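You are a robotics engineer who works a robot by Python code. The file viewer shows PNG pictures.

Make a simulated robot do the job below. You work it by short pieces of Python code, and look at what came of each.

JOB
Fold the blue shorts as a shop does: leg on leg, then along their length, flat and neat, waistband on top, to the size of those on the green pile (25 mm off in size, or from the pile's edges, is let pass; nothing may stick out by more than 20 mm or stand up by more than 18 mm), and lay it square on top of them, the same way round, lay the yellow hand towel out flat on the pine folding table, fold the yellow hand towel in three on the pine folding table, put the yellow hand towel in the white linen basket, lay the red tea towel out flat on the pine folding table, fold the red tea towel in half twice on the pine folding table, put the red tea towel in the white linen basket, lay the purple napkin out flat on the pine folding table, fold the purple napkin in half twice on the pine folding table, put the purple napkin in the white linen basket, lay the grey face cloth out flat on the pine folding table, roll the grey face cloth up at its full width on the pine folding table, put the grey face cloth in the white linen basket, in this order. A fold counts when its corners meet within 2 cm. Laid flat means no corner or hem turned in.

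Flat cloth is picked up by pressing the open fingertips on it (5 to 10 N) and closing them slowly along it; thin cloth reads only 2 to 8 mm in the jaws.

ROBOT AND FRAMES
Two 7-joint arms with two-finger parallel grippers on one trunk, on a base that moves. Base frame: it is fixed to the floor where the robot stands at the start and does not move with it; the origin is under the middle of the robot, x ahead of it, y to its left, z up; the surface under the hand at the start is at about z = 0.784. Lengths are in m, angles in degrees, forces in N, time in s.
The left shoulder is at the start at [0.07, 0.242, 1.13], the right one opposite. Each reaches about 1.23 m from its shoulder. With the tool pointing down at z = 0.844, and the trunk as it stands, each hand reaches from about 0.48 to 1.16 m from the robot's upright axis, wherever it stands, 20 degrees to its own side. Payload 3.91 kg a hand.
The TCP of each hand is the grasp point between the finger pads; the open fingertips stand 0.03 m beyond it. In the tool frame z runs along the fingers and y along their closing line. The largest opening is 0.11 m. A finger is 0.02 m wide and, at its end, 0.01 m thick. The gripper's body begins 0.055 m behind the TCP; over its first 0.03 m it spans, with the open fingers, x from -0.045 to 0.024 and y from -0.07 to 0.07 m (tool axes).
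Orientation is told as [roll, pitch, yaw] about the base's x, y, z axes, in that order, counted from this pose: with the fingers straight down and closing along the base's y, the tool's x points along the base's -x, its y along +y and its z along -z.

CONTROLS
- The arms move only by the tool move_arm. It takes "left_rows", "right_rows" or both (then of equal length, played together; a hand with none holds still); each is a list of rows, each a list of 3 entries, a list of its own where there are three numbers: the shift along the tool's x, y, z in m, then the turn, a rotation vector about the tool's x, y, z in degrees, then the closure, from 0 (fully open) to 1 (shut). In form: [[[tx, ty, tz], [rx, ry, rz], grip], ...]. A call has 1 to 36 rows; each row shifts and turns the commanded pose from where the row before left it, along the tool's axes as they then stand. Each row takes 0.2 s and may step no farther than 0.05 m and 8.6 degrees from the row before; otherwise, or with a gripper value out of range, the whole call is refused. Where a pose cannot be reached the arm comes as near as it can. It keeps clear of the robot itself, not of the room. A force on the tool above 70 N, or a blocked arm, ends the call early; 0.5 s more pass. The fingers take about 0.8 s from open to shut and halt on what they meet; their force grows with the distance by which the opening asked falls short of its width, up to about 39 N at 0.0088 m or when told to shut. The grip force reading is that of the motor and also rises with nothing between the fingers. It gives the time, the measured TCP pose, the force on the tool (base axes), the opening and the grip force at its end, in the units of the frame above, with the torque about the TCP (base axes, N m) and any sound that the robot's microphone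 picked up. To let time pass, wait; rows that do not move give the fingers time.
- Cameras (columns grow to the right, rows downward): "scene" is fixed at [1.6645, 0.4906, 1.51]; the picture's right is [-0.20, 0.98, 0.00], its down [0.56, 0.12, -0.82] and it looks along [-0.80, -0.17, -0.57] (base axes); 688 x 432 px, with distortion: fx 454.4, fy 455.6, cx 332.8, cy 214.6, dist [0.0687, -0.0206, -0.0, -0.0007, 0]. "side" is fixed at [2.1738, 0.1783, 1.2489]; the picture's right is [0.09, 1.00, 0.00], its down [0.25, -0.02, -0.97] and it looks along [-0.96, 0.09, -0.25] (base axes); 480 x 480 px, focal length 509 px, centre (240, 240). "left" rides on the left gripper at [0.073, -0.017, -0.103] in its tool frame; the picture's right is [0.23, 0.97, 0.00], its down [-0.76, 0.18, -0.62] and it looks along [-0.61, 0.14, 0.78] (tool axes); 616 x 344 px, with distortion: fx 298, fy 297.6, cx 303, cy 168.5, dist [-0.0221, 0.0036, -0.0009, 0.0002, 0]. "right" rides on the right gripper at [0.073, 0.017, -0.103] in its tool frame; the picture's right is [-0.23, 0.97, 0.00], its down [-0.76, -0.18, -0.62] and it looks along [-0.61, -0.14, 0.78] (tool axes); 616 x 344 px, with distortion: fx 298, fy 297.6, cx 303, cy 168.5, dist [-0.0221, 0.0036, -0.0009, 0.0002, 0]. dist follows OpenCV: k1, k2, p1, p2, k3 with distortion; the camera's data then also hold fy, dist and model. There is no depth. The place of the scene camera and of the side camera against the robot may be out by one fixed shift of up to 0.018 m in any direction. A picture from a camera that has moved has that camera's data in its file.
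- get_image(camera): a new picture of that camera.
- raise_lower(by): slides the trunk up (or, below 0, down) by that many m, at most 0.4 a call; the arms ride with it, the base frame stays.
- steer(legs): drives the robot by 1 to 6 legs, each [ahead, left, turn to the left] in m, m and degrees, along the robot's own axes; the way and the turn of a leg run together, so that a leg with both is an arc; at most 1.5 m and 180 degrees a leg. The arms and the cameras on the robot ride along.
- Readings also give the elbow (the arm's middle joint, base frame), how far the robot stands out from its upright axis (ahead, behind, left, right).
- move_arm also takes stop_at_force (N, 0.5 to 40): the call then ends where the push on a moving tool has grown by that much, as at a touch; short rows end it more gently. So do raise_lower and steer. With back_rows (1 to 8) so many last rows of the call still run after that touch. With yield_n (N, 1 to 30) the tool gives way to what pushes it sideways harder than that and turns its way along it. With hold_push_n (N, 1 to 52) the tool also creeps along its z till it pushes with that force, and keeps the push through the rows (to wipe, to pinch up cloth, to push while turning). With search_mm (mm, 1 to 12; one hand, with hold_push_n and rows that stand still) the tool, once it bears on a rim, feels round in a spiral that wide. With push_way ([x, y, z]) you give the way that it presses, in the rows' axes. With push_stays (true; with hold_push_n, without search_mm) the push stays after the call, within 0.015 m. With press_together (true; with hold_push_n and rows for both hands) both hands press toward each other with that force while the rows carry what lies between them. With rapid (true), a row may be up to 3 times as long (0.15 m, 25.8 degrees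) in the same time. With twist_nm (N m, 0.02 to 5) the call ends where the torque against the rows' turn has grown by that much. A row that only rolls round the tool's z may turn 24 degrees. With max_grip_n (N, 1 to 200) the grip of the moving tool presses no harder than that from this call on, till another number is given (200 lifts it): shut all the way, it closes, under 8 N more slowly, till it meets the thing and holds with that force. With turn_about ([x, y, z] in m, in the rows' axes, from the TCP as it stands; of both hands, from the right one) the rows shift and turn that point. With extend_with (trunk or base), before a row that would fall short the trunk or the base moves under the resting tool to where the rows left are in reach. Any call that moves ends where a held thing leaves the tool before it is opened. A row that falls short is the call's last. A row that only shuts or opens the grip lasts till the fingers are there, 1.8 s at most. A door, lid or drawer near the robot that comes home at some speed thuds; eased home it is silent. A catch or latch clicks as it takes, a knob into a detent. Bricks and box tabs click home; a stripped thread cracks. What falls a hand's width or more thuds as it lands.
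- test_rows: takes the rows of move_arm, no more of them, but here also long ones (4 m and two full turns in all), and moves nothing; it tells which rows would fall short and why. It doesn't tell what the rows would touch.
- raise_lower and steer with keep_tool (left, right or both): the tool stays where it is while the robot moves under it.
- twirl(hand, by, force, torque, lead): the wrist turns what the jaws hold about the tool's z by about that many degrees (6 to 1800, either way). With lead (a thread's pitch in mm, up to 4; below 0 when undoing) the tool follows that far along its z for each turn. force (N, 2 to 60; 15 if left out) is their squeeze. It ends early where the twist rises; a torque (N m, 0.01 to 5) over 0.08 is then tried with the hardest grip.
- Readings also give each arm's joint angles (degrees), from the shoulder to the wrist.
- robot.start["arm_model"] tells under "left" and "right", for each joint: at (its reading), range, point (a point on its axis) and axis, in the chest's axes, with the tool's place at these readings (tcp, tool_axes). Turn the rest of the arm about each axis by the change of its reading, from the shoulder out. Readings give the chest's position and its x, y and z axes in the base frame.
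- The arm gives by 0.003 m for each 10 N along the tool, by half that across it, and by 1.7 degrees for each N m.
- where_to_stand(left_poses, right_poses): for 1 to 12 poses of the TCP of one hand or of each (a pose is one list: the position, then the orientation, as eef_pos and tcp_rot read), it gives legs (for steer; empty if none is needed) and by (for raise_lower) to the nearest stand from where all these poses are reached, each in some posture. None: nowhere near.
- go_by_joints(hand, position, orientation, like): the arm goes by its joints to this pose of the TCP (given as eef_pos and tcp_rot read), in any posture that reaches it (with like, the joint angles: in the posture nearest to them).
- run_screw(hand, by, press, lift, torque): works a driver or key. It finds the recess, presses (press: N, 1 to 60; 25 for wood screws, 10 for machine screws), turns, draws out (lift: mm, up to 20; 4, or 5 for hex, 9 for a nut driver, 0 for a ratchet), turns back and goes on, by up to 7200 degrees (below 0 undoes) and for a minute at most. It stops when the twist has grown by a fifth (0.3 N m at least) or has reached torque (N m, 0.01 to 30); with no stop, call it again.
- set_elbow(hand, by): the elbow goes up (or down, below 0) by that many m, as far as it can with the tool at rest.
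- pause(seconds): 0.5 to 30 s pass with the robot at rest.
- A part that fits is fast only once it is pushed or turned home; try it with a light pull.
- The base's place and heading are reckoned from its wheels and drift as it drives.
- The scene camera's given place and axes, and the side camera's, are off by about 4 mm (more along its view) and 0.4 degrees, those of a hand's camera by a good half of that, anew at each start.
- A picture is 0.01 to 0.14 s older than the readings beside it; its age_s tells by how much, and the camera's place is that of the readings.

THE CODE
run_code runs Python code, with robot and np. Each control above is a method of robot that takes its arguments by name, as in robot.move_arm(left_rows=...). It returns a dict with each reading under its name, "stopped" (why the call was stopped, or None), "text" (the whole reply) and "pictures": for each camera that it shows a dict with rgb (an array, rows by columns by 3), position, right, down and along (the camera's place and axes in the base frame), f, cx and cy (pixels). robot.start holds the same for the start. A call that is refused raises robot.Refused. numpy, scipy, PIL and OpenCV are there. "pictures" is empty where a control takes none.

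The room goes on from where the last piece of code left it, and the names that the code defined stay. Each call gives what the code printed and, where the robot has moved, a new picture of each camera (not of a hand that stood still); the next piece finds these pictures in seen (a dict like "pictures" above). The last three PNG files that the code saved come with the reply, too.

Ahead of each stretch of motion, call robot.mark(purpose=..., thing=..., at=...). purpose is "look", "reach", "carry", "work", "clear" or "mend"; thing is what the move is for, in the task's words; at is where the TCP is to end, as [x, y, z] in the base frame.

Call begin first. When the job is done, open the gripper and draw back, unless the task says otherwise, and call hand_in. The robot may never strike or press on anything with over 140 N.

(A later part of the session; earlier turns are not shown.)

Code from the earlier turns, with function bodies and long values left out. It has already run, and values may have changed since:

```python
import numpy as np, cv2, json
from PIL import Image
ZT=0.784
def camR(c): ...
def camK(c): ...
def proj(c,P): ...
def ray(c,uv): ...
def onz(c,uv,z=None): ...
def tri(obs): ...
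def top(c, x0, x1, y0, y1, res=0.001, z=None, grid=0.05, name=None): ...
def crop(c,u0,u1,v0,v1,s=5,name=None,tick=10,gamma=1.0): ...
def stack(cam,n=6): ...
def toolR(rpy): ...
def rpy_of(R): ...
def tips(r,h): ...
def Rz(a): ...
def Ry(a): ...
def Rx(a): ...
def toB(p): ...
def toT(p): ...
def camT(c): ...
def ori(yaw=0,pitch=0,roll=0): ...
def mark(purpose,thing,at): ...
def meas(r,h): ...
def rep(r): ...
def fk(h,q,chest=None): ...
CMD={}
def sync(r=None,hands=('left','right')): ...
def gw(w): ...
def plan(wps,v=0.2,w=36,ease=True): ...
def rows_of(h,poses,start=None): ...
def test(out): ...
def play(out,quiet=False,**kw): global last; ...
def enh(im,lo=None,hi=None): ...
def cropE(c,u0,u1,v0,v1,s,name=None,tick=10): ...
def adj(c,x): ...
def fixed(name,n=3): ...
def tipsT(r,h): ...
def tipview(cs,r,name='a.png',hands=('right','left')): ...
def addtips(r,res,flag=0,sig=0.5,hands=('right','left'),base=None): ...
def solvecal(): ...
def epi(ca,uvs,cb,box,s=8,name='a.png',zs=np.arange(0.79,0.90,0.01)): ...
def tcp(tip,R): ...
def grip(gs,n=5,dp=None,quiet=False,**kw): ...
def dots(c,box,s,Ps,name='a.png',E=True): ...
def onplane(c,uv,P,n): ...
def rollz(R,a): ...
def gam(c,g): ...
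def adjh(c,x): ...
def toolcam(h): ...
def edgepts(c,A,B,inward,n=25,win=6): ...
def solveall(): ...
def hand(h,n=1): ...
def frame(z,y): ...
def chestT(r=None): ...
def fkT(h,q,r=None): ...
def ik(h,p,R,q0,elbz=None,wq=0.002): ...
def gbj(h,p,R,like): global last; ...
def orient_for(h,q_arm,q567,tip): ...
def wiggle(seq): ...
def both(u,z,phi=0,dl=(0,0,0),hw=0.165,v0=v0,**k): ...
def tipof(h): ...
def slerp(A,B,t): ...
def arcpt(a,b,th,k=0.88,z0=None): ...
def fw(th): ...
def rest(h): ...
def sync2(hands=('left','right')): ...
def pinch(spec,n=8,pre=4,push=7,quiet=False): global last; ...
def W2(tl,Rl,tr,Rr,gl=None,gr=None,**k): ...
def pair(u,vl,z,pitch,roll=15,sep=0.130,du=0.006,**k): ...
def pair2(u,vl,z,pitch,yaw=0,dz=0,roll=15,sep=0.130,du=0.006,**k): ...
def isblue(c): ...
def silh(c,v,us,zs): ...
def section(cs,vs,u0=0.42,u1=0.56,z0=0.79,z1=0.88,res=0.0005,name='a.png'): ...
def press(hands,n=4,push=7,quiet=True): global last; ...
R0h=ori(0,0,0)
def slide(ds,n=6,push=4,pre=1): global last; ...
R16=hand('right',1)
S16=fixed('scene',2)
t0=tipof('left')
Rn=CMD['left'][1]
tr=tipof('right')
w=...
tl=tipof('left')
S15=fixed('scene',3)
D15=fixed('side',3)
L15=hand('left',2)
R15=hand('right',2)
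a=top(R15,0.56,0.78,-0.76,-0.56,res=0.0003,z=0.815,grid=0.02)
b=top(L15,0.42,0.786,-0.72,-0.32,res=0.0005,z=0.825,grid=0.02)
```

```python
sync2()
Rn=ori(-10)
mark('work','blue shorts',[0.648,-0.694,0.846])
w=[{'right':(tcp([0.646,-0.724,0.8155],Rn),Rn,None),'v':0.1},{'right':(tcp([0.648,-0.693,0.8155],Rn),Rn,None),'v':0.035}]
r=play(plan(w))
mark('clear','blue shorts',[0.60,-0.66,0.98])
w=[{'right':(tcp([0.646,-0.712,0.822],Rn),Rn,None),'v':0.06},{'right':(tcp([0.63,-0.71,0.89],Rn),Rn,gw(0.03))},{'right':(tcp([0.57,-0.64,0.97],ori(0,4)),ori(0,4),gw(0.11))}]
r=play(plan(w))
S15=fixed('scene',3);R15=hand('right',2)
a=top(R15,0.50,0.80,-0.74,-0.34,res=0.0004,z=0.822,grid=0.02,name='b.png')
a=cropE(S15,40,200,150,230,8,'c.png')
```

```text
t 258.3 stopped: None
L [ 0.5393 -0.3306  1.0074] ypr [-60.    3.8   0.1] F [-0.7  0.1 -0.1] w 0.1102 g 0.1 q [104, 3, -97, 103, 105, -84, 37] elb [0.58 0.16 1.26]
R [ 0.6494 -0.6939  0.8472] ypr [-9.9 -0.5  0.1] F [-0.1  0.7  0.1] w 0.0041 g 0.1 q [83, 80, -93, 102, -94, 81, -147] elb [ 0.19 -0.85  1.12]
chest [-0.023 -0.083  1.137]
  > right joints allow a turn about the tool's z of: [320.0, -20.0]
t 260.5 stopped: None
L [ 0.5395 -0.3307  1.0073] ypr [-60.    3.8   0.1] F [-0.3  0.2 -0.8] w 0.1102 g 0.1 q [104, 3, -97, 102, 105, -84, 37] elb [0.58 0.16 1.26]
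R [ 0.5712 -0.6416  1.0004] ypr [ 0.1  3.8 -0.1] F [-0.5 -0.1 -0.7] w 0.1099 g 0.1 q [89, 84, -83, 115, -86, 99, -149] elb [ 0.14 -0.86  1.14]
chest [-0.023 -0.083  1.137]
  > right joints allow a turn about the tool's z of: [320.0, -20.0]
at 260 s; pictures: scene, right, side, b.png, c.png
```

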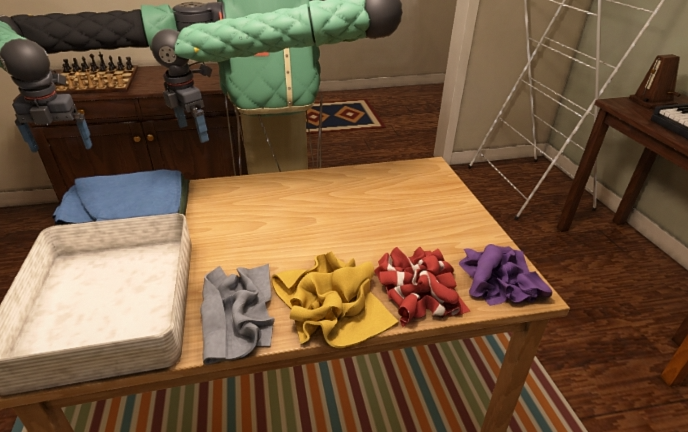

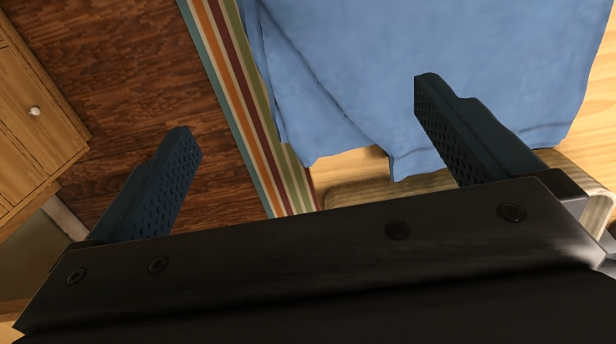

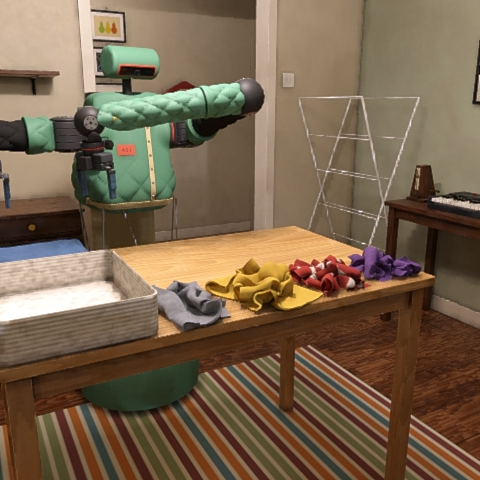

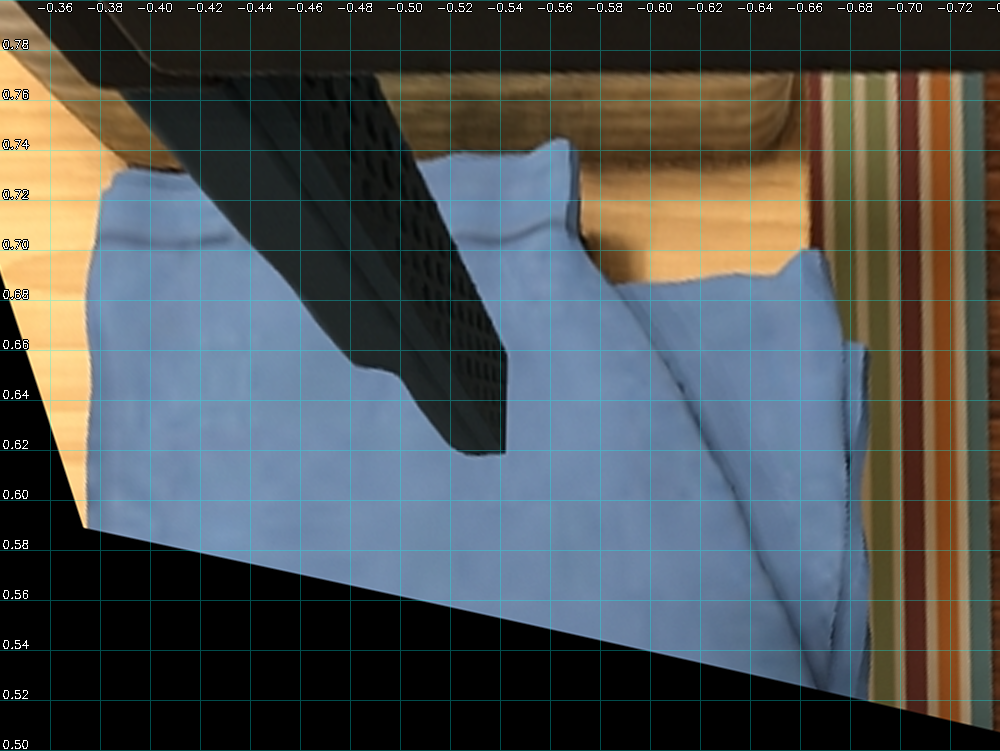

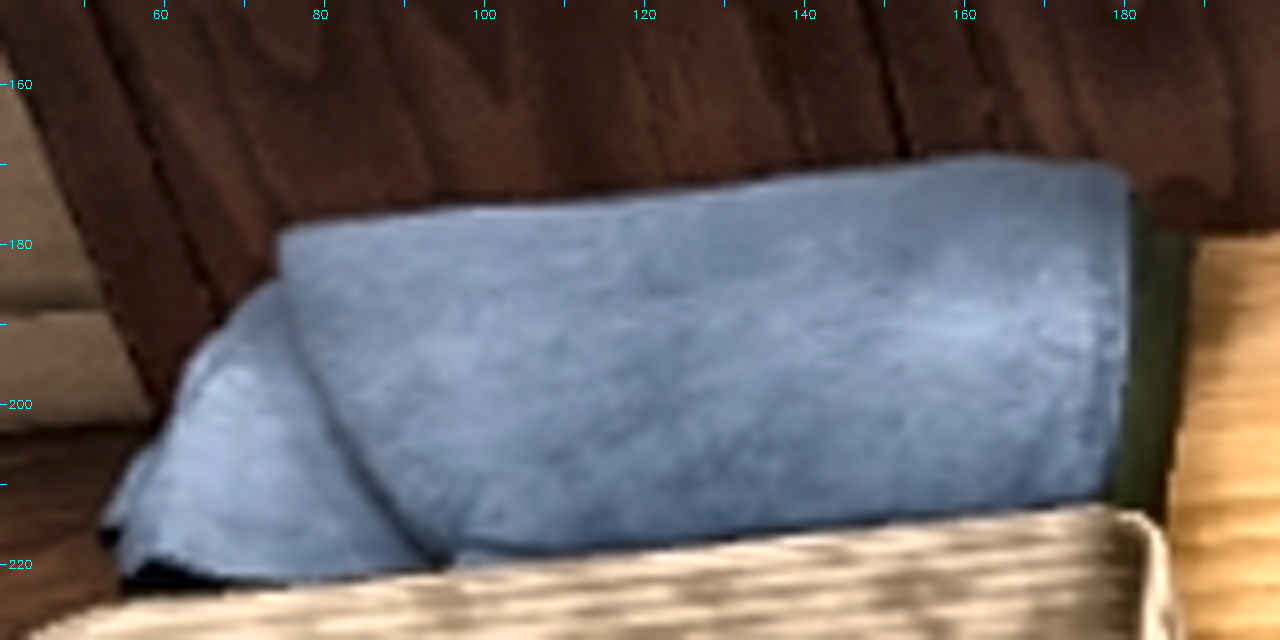

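```python
mark('reach','yellow hand towel',[0.92,0.10,1.03])
o=plan([W2([0.75,-0.05,0.99],ori(-60,4),[0.68,-0.42,0.98],ori(5,4)),W2([0.95,0.11,1.0],ori(-65,5),[0.87,-0.12,1.0],ori(15,5))])
t=test(o); print(t)
r=play(o)
S17=fixed('scene',4);D17=fixed('side',3);L17=hand('left',2);R17=hand('right',2)
a=cropE(L17,160,440,20,230,4);b=cropE(R17,160,440,20,230,4); Image.fromarray(np.vstack([a,b])).save('a.png')
a=cropE(S17,265,405,245,352,7);b=cropE(D17,195,335,250,315,7); Image.fromarray(np.vstack([a,b])).save('b.png')
```

```text
every row is in reach
t 265.4 stopped: None
L [0.9536 0.1069 1.0293] ypr [-65.    5.1  -0.2] F [-0.1 -0.4  0.2] w 0.1102 g 0.1 q [101, 26, -101, 65, 99, -93, -27] elb [0.55 0.37 1.22]
R [ 0.8702 -0.1153  1.032 ] ypr [15.2  4.8 -0.3] F [-0.   1.   0.2] w 0.1099 g 0.1 q [95, 22, -88, 76, -84, 99, -141] elb [ 0.57 -0.49  1.18]
chest [-0.019 -0.077  1.134]
  > left joints allow a turn about the tool's z of: [140.0, -200.0]
  > right joints allow a turn about the tool's z of: [310.0, -30.0]
  ! off left [ 0.0025 -0.0007 -0.0006] 0.2
  ! off right [-0.0023  0.004   0.0021] 0.4
at 265 s; pictures: scene, right, left, side, a.png, b.png
```

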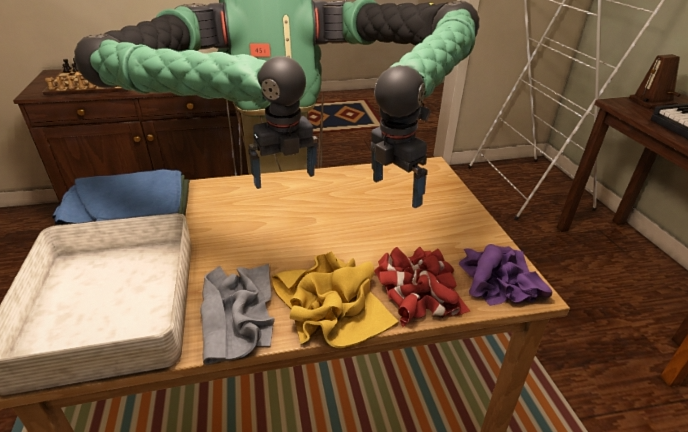

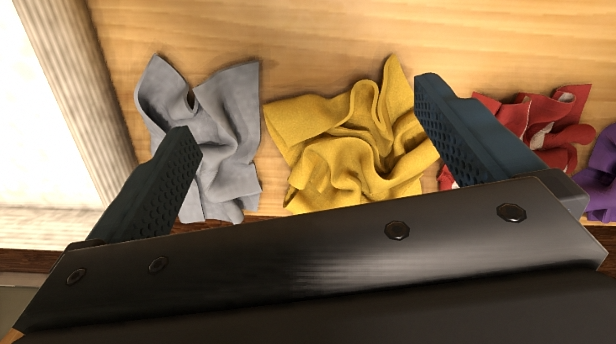

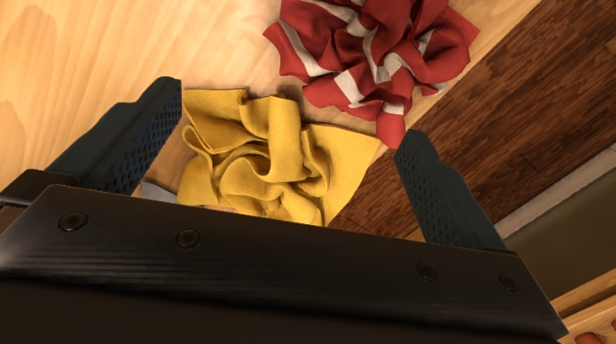

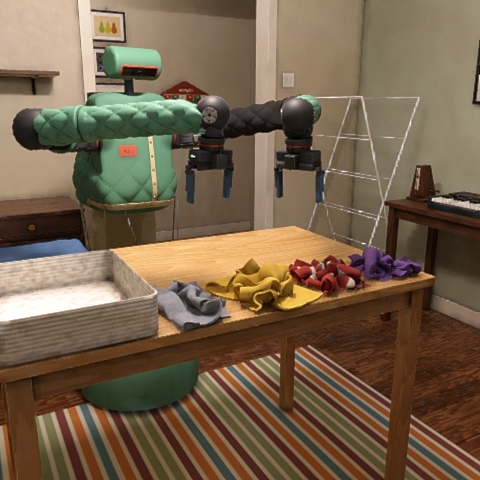

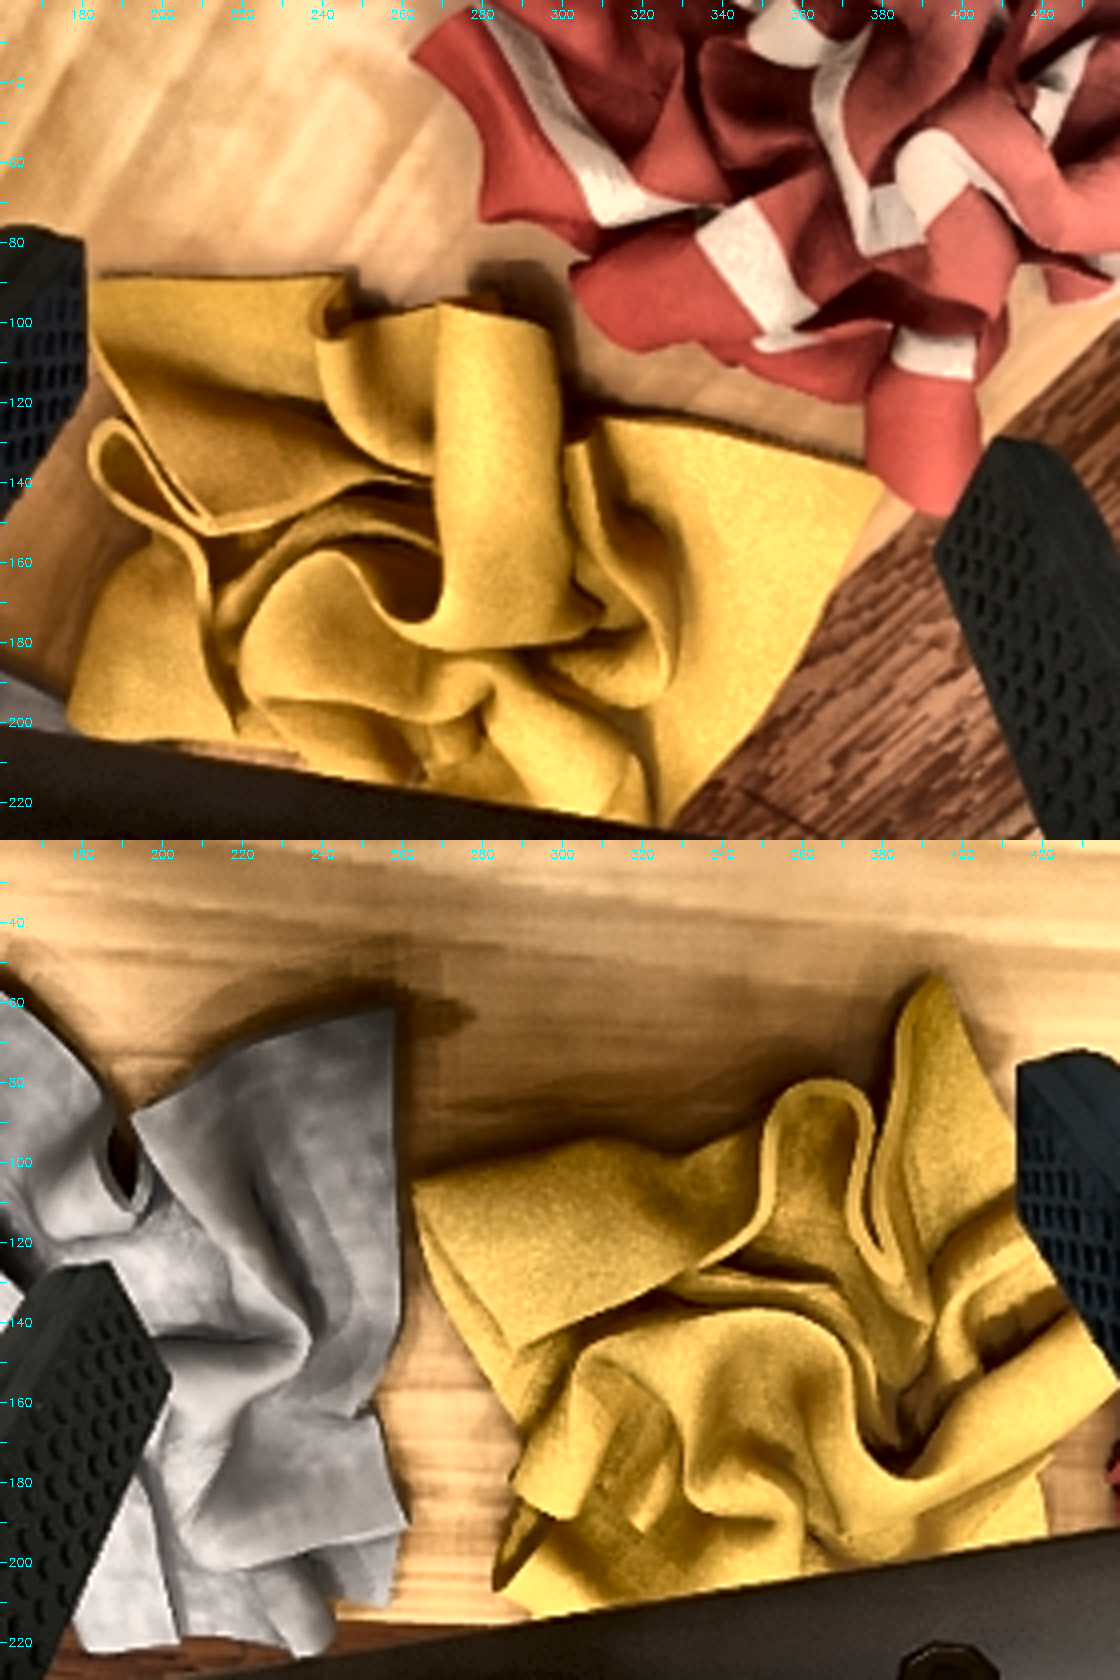

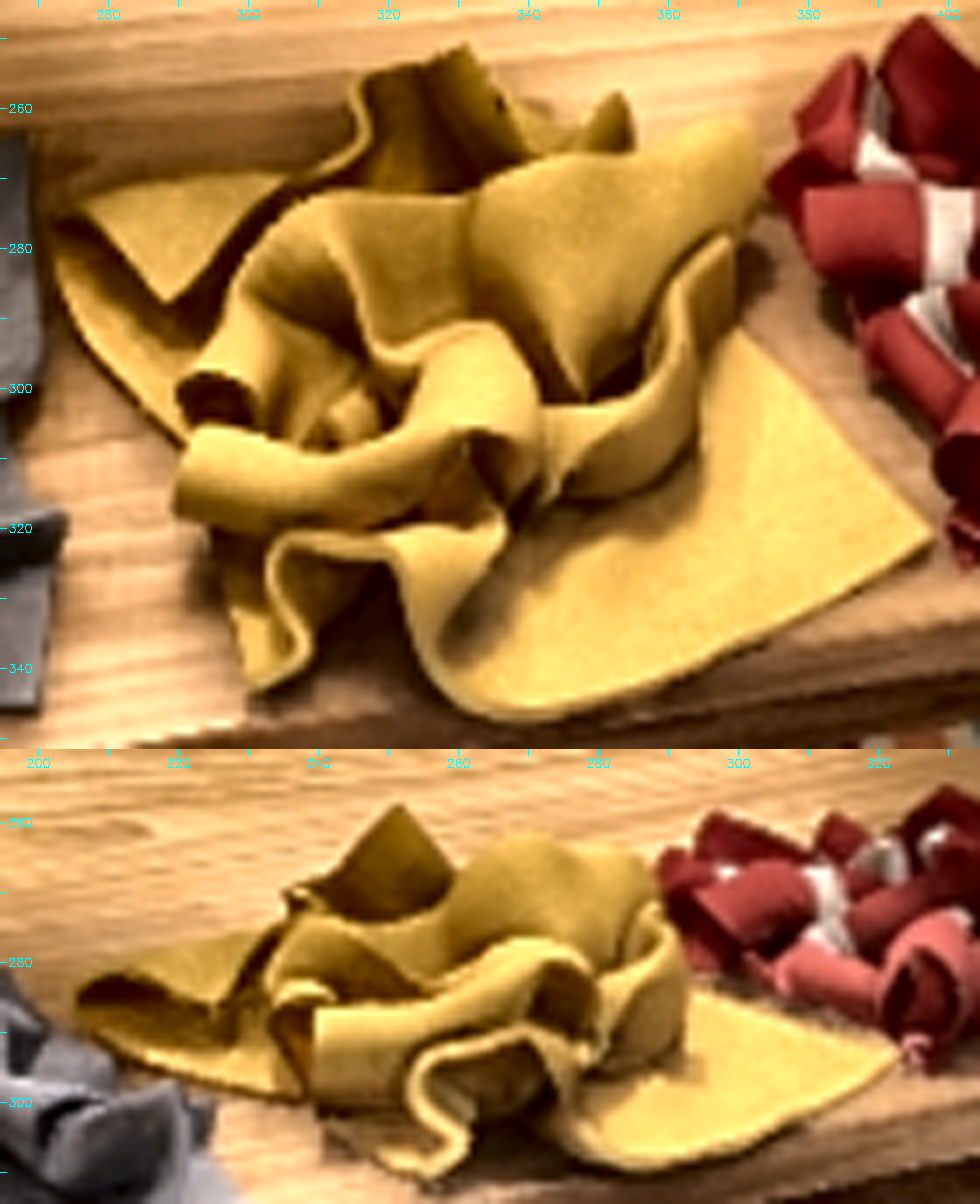

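```python
crop(S17,220,440,220,380,4,'a.png'); crop(D17,170,370,230,340,4,'b.png')
im=np.concatenate([L17['rgb'],R17['rgb']],0); Image.fromarray(cv2.resize(im,None,fx=1.5,fy=1.5,interpolation=cv2.INTER_CUBIC)).save('c.png')
```

```text
at 265 s; pictures: a.png, b.png, c.png
```

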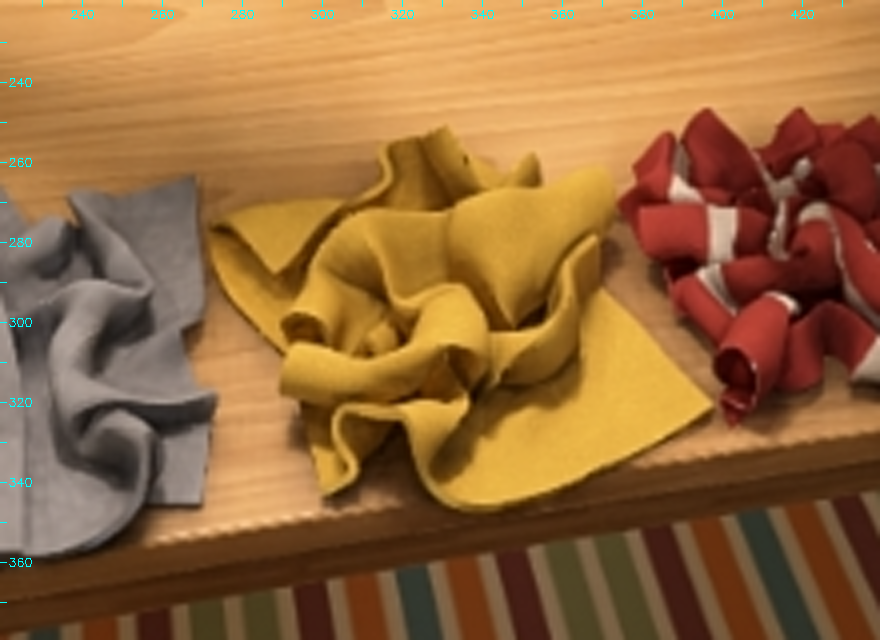

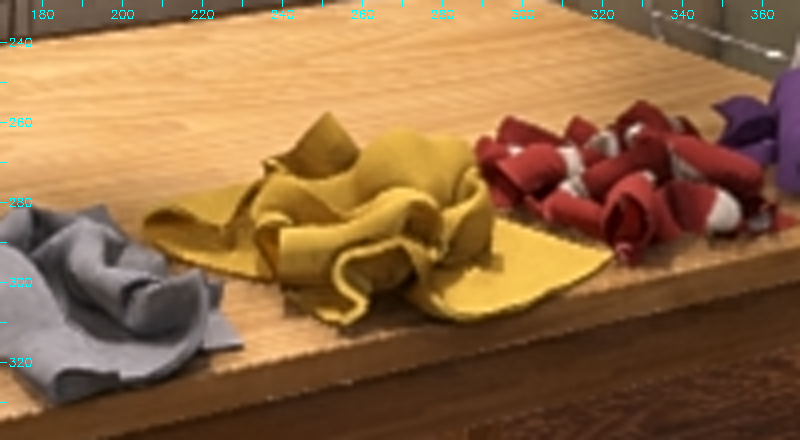

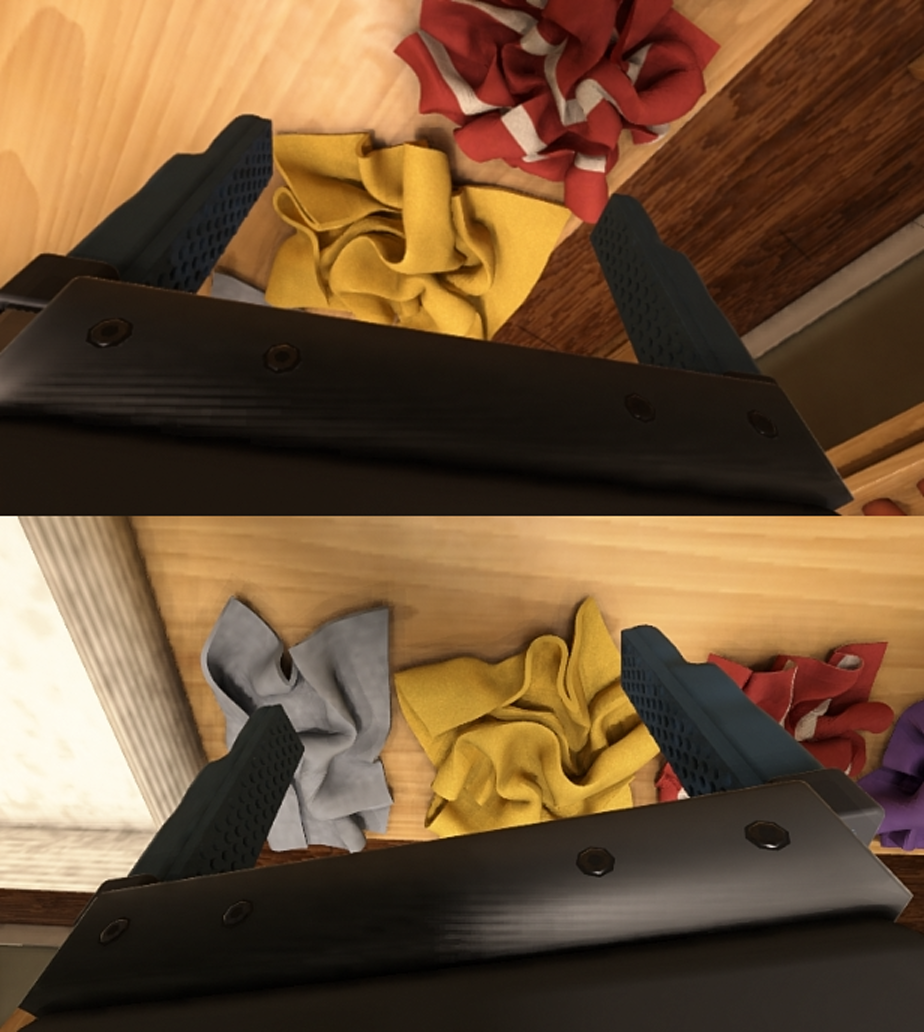

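```python
sync2()
L17=hand('left',4); R17=hand('right',4)
print('A',tri([(S17,(397,322)),(D17,(323,293)),(L17,(379,141))]))
print('B',tri([(S17,(301,343)),(D17,(256,311))]))
print('C',tri([(S17,(288.5,288)),(D17,(225,288)),(R17,(289,147)),(L17,(218,203))]))
print('D',tri([(L17,(182,89)),(R17,(394,53))]))
print('peak',tri([(S17,(331,251)),(D17,(251,257)),(L17,(210,152))]))
print('Cfold',tri([(S17,(272,276)),(D17,(205,284)),(R17,(263,106))]))
cropE(L17,165,395,70,235,4,'a.png'); cropE(R17,250,460,40,225,4,'b.png')
print(tipof('left'),tipof('right'))
```

```text
A (array([1.11531618, 0.08036919, 0.79118389]), [[-0.4, -0.3], [-1.2, 0.3], [3.0, -0.7]])
B (array([ 1.13397815, -0.11712056,  0.7893578 ]), [[0.5, 0.4], [-0.5, -0.3]])
C (array([ 0.9958711 , -0.13003092,  0.80520737]), [[-0.9, 0.7], [-0.7, -1.6], [0.1, -1.3], [3.1, -1.4]])
D (array([ 0.8770026 , -0.01594516,  0.79497725]), [[0.4, 0.5], [0.4, -0.7]])
peak (array([ 0.94112062, -0.02719404,  0.85357356]), [[-1.2, -0.9], [-0.6, -0.2], [4.3, -2.1]])
Cfold (array([ 0.9451094 , -0.16121311,  0.80066451]), [[-0.3, 0.2], [-0.3, -0.1], [1.3, 0.2]])
[0.95106178 0.10960942 1.00032216] [ 0.86714217 -0.1156007   1.00218799]
at 265 s; pictures: a.png, b.png
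```

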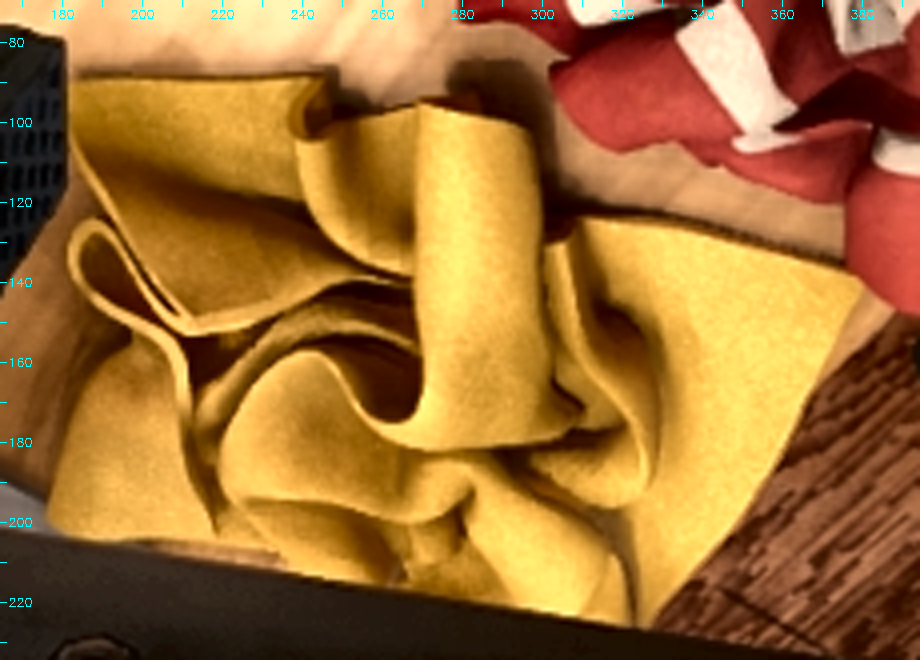

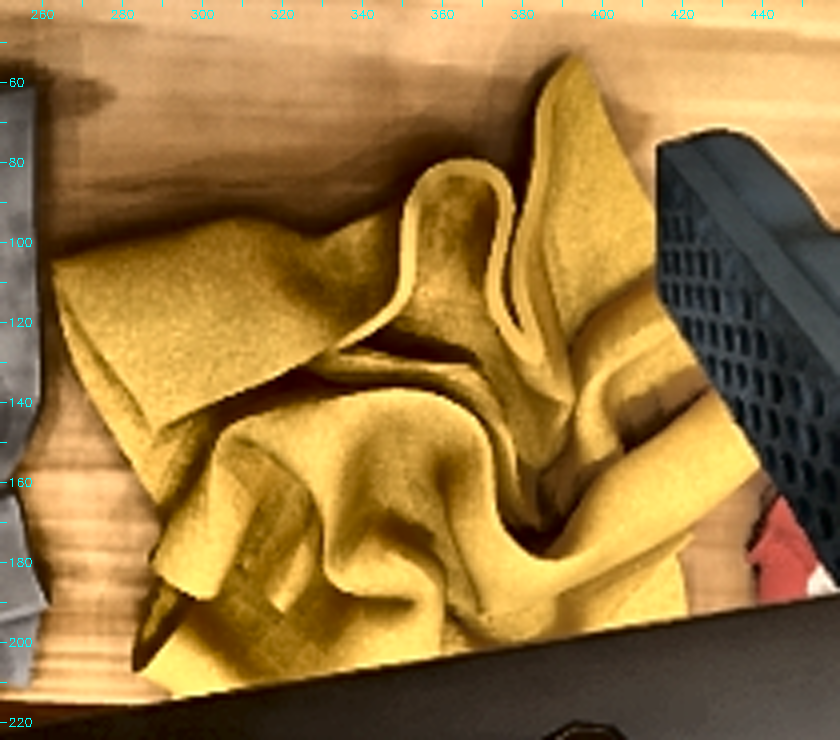

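```python
a=top(L17,0.84,1.18,-0.10,0.20,0.0006,ZT+0.005,0.02); b=top(S17,0.84,1.18,-0.10,0.20,0.0006,ZT+0.005,0.02)
Image.fromarray(np.concatenate([a,b],1)).save('a.png')
a=top(R17,0.84,1.18,-0.2,0.10,0.0006,ZT+0.008,0.02,'b.png')
```

```text
at 265 s; pictures: a.png, b.png
```

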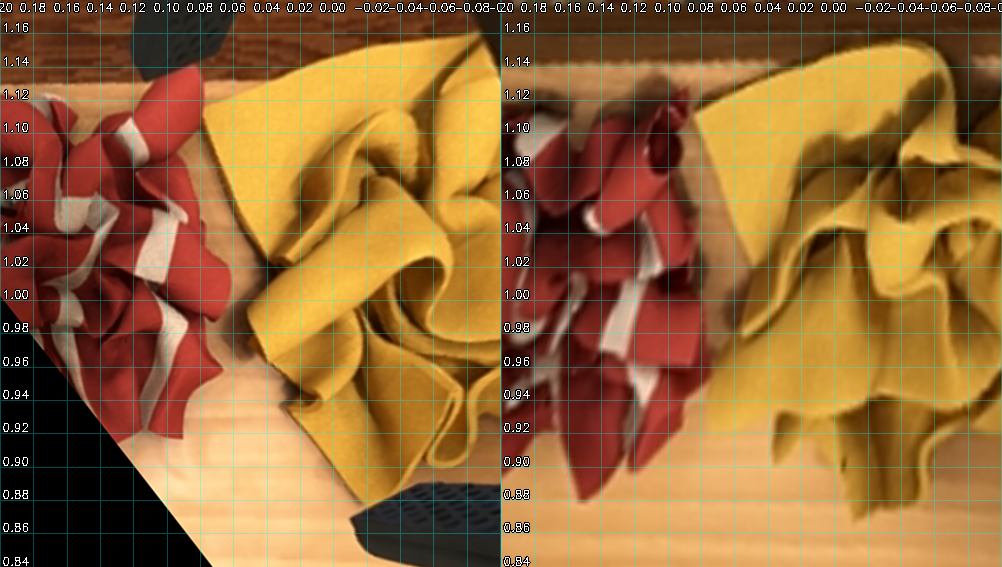

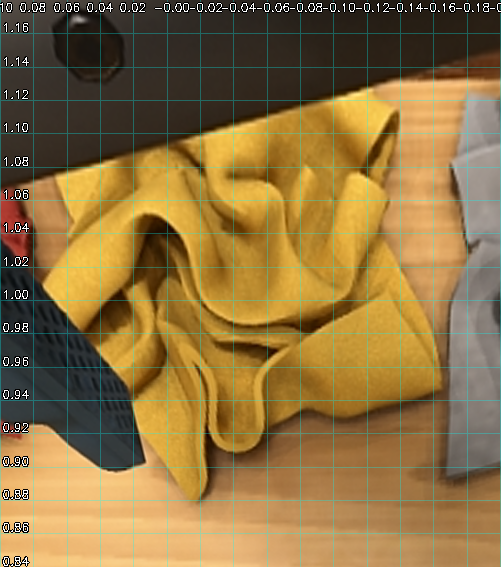

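```python
def edgegrip(E,nang,yaw_near,out=0.006,inn=0.026,lean=6,pitch=0):
    """E edge point (u,v); nang: heading (deg) of the outward normal; yaw branch nearest yaw_near. returns dict"""
    n=np.array([np.cos(np.radians(nang)),np.sin(np.radians(nang)),0])
    y0=nang-90
    k=int(np.round((yaw_near-y0)/180)); yaw=y0+180*k
    sg=-1 if k%2==0 else 1
    c=np.array([E[0],E[1],ZT])+n*(out-inn)/2
    return dict(tip=c,R=ori(yaw,pitch,sg*lean),w=out+inn,n=n,yaw=yaw,sg=sg,pitch=pitch,lean=lean)
def up(p,z): return np.array([p[0],p[1],z])
gA=edgegrip((1.0906,0.0723),111,-159); gD=edgegrip((0.899,0.0),125,-145,out=0.010,inn=0.020)
print(gA['yaw'],gD['yaw'],gA['tip'],gD['tip'])
o=plan([W2((1.03,0.09,0.95),ori(-115,0,3),(0.86,-0.07,0.96),ori(-70,0,3),gw(0.07),gw(0.07)),
        W2(up(gA['tip'],0.865),gA['R'],up(gD['tip'],0.875),gD['R'],gw(gA['w']),gw(gD['w']))],w=41)
print(len(o['left']),test(o))
```

```text
-159 -145 [1.09418368 0.0629642  0.784     ] [ 0.90186788 -0.00409576  0.784     ]
21 every row is in reach
at 265 s; pictures: scene, side
```

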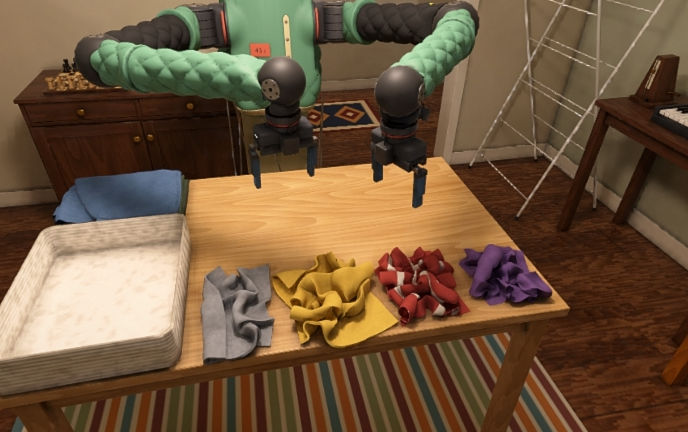

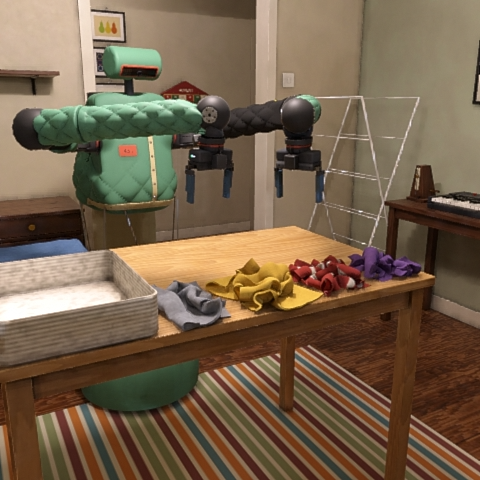

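```python
mark('reach','yellow hand towel',up(gA['tip'],0.82))
r=play(o)
L18=hand('left',3); R18=hand('right',3)
```

```text
t 271.3 stopped: None
L [1.094  0.0661 0.8945] ypr [-1.589e+02  1.000e-01  6.000e+00] F [-0.5 -0.5  0.3] w 0.0321 g 0.0 q [88, 3, -95, 16, 100, -83, -146] elb [0.59 0.16 1.11]
R [ 0.903  -0.0059  0.904 ] ypr [-1.452e+02  1.000e-01  5.900e+00] F [-0.  -0.3  0.5] w 0.0303 g 0.1 q [90, 11, -95, 68, -94, 88, 23] elb [ 0.59 -0.39  1.13]
chest [-0.018 -0.078  1.136]
  > left joints allow a turn about the tool's z of: [20.0, -320.0]
  > right joints allow a turn about the tool's z of: [150.0, -190.0]
  ! off right [ 0.0029 -0.0043 -0.0008] 0.2
at 271 s; pictures: scene, right, left, side
```

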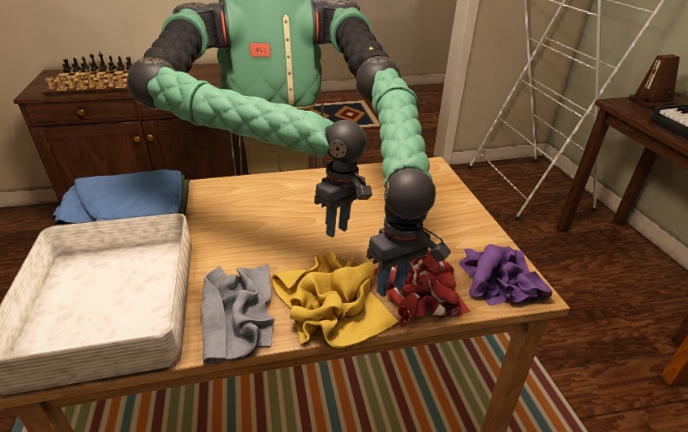

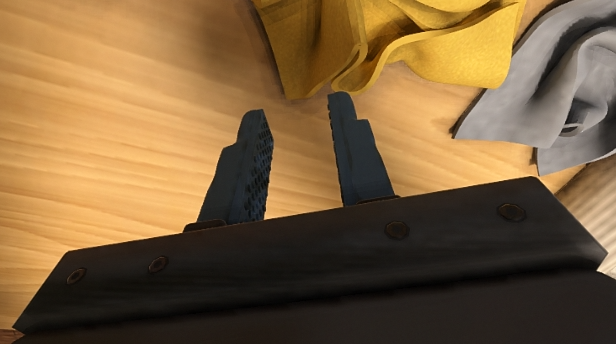

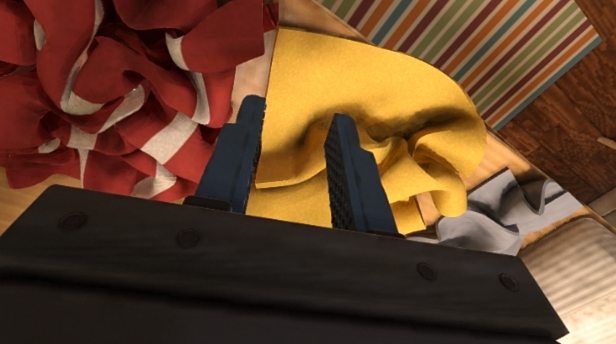

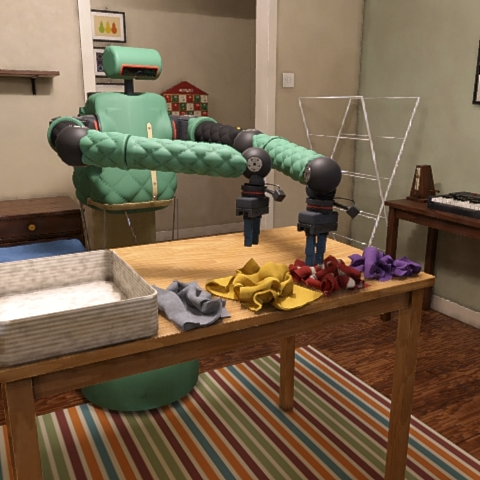

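```python
def footpts(tip,R,w):
    out=[]
    for s in (1,-1):
        out.append(np.array([tip+R[:,0]*a+R[:,1]*s*(w/2+b) for a,b in((-.01,0),(.01,0),(.01,.01),(-.01,.01))]))
    return out
def foot(c,g,box=None,s=4,name=None,E=True,z=None,half=70):
    tip=g['tip'].copy(); tip[2]=tip[2]+0.003 if z is None else z
    if box is None:
        q=proj(c,tip); H,Wd=c['rgb'].shape[:2]
        u0=int(np.clip(q[0]-half,0,Wd-2*half)); v0=int(np.clip(q[1]-half,0,H-2*half)); box=(u0,u0+2*half,v0,v0+2*half)
    im=(cropE if E else crop)(c,*box,s)
    for P in footpts(tip,g['R'],g['w']):
        q=((proj(c,P)-[box[0],box[2]]+.5)*s).astype(np.int32); cv2.polylines(im,[q],True,(0,255,0),1,cv2.LINE_AA)
    if name: Image.fromarray(im).save(name)
    return im
def sv(ims,name):
    H=max(i.shape[0] for i in ims); Image.fromarray(np.concatenate([np.pad(i,((0,H-i.shape[0]),(0,4),(0,0))) for i in ims],1)).save(name)
sv([foot(L18,gA),foot(R18,gD)],'a.png')
print(tri([(L18,(278,26)),(S17,(397,322)),(L17,(379,141))]))
print(tri([(R18,(288,99)),(R17,(394,53))]))
```

```text
(array([1.11345559, 0.08037033, 0.78965866]), [[3.5, 0.5], [-0.8, -0.5], [1.8, -2.0]])
(array([ 0.87896172, -0.01598503,  0.79165925]), [[-1.1, 0.4], [-0.7, 0.5]])
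at 271 s; pictures: a.png
```

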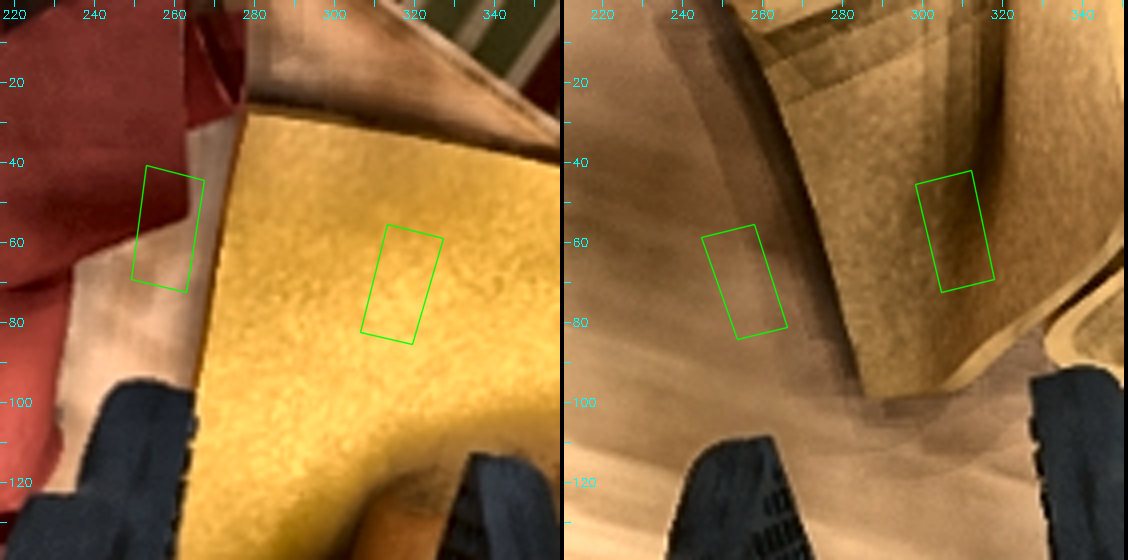

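```python
print(onz(R18,[(287,98),(277,62),(265,25)],0.7905))
print(onz(L18,[(278,27),(271,62),(265,95)],0.788))
for z in (0.80,0.81,0.82,0.83): print(z,onz(L18,[(263,53),(262,10)],z).round(3).tolist())
Ps=[onz(L18,[(263,53)],z) for z in (0.79,0.80,0.81,0.82,0.83)]
a=dots(S17,(375,435,280,340),8,Ps,None,False); b=dots(D17,(300,350,260,310),9,Ps,None,False); c=dots(L17,(340,410,90,160),7,Ps,None,False)
sv([a,b,c],'a.png')
```

```text
[[ 8.79617264e-01 -1.58865285e-02  7.90500000e-01]
 [ 9.03185066e-01  2.28055774e-04  7.90500000e-01]
 [ 9.23681536e-01  1.55858673e-02  7.90500000e-01]]
[[1.11164199 0.08183455 0.788     ]
 [1.08955978 0.07398835 0.788     ]
 [1.06587435 0.06513394 0.788     ]]
0.8 [[1.096, 0.084, 0.8], [1.117, 0.097, 0.8]]
0.81 [[1.099, 0.085, 0.81], [1.119, 0.098, 0.81]]
0.82 [[1.101, 0.087, 0.82], [1.121, 0.099, 0.82]]
0.83 [[1.104, 0.089, 0.83], [1.123, 0.1, 0.83]]
at 271 s; pictures: a.png
```

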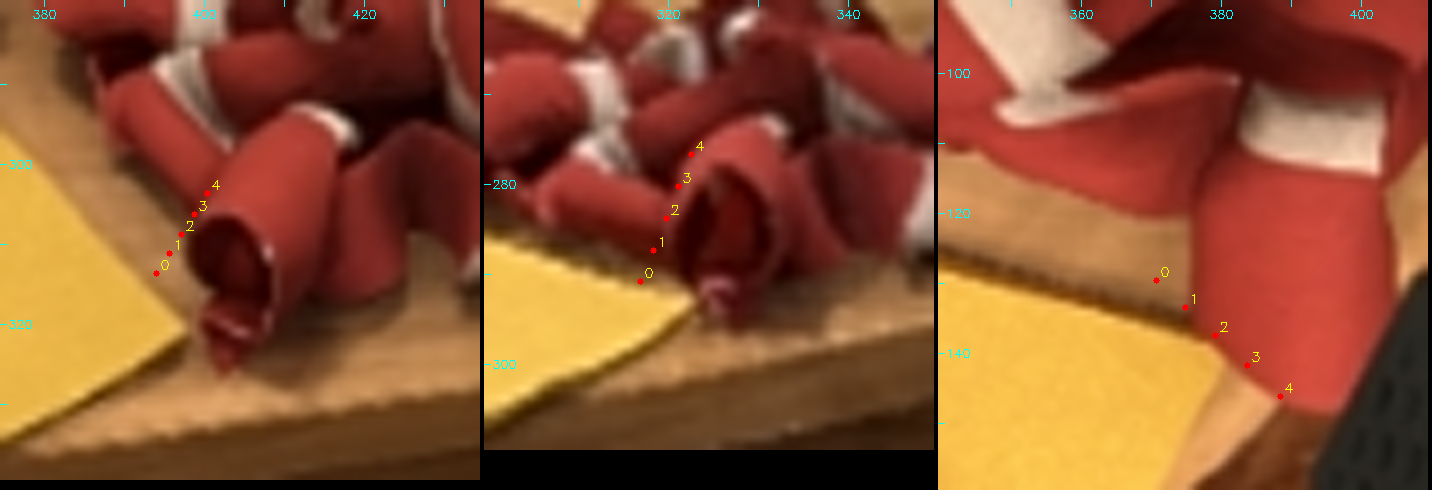

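```python
print(rest('right')[0]-CMD['right'][0], rest('left')[0]-CMD['left'][0])
sync2()
gA=edgegrip((1.0862,0.0725),110,-159,out=0.004,inn=0.026); gD=edgegrip((0.8985,-0.0027),125,-145,out=0.009,inn=0.021,lean=8)
eA=np.array([0.94,0.343,0])
o=plan([W2(up(gA['tip']-eA*0.010,0.825),gA['R'],up(gD['tip']+gD['n']*0.016,0.83),gD['R'],gw(gA['w']),gw(gD['w'])),
        W2(up(gA['tip']-eA*0.008,0.800),gA['R'],up(gD['tip']+gD['n']*0.012,0.803),gD['R'],v=0.06),
        W2(up(gA['tip'],0.793),gA['R'],up(gD['tip'],0.794),gD['R'],v=0.03)],v=0.1)
mark('reach','yellow hand towel',up(gA['tip'],0.82))
r=play(o)
```

```text
[ 0.00207376 -0.00397778 -0.00237362] [-0.0001669   0.00030809 -0.00078747]
t 273.7 stopped: None
L [1.0903 0.0664 0.8222] ypr [-159.8    0.3    6. ] F [-0.2 -0.1 -0.4] w 0.03 g 0.2 q [83, 2, -94, 14, 97, -79, -149] elb [0.59 0.15 1.07]
R [ 0.8986 -0.0044  0.8254] ypr [-145.    -0.2    7.9] F [ 0.1 -0.  -1. ] w 0.0303 g 0.1 q [86, 10, -98, 67, -98, 84, 24] elb [ 0.59 -0.38  1.09]
chest [-0.018 -0.078  1.136]
  > left joints allow a turn about the tool's z of: [20.0, -320.0]
  > right joints allow a turn about the tool's z of: [150.0, -190.0]
at 274 s; pictures: scene, right, left, side
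```

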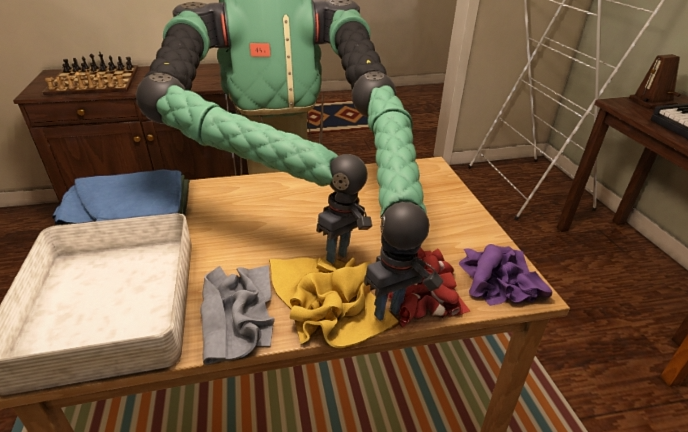

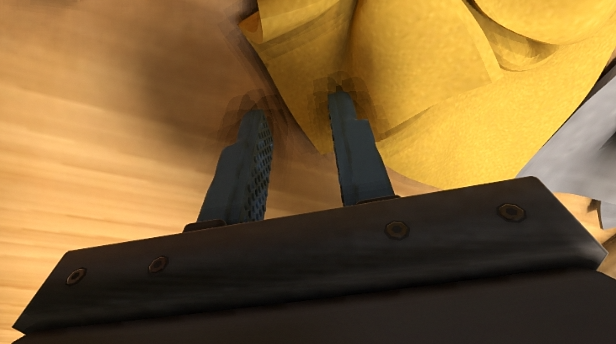

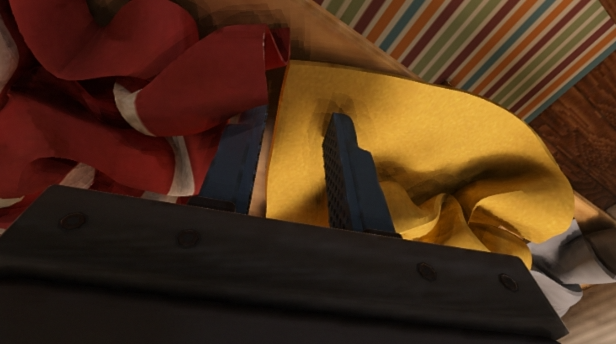

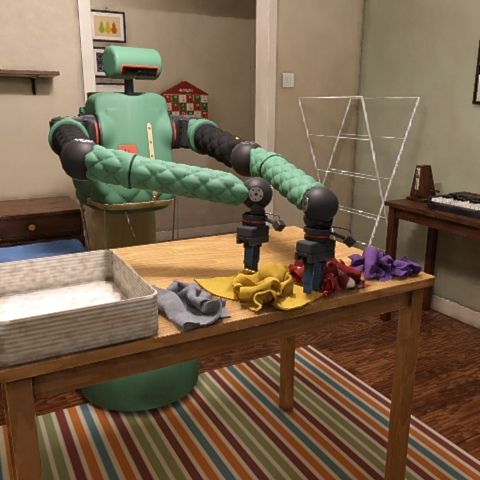

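```python
def endR(g,lean=13): return ori(g['yaw'],g['pitch'],g['sg']*lean)
mark('reach','yellow hand towel',up(gA['tip'],0.815))
r=pinch({'left':(-gA['n']*0.011,endR(gA)),'right':(-gD['n']*0.009,endR(gD))},n=7,pre=4,push=6)
```

```text
t 277.2 stopped: None
L [1.0928 0.0585 0.8171] ypr [-160.     0.4   13.1] F [-1.2  1.4  6.5] w 0.0073 g 11.8 q [82, 6, -90, 20, 99, -75, -148] elb [0.59 0.18 1.06]
R [ 0.9046 -0.011   0.8173] ypr [-1.447e+02  1.000e-01  1.330e+01] F [-0.1 -1.6  7.4] w 0.0033 g 38.7 q [87, 9, -100, 67, -101, 84, 25] elb [ 0.59 -0.37  1.09]
chest [-0.02  -0.077  1.134]
  > left joints allow a turn about the tool's z of: [20.0, -320.0]
  > right joints allow a turn about the tool's z of: [150.0, -190.0]
left tip [1.0953 0.0521 0.7879]
right tip [ 0.9086 -0.0166  0.7881]
at 277 s; pictures: scene, right, left, side
```

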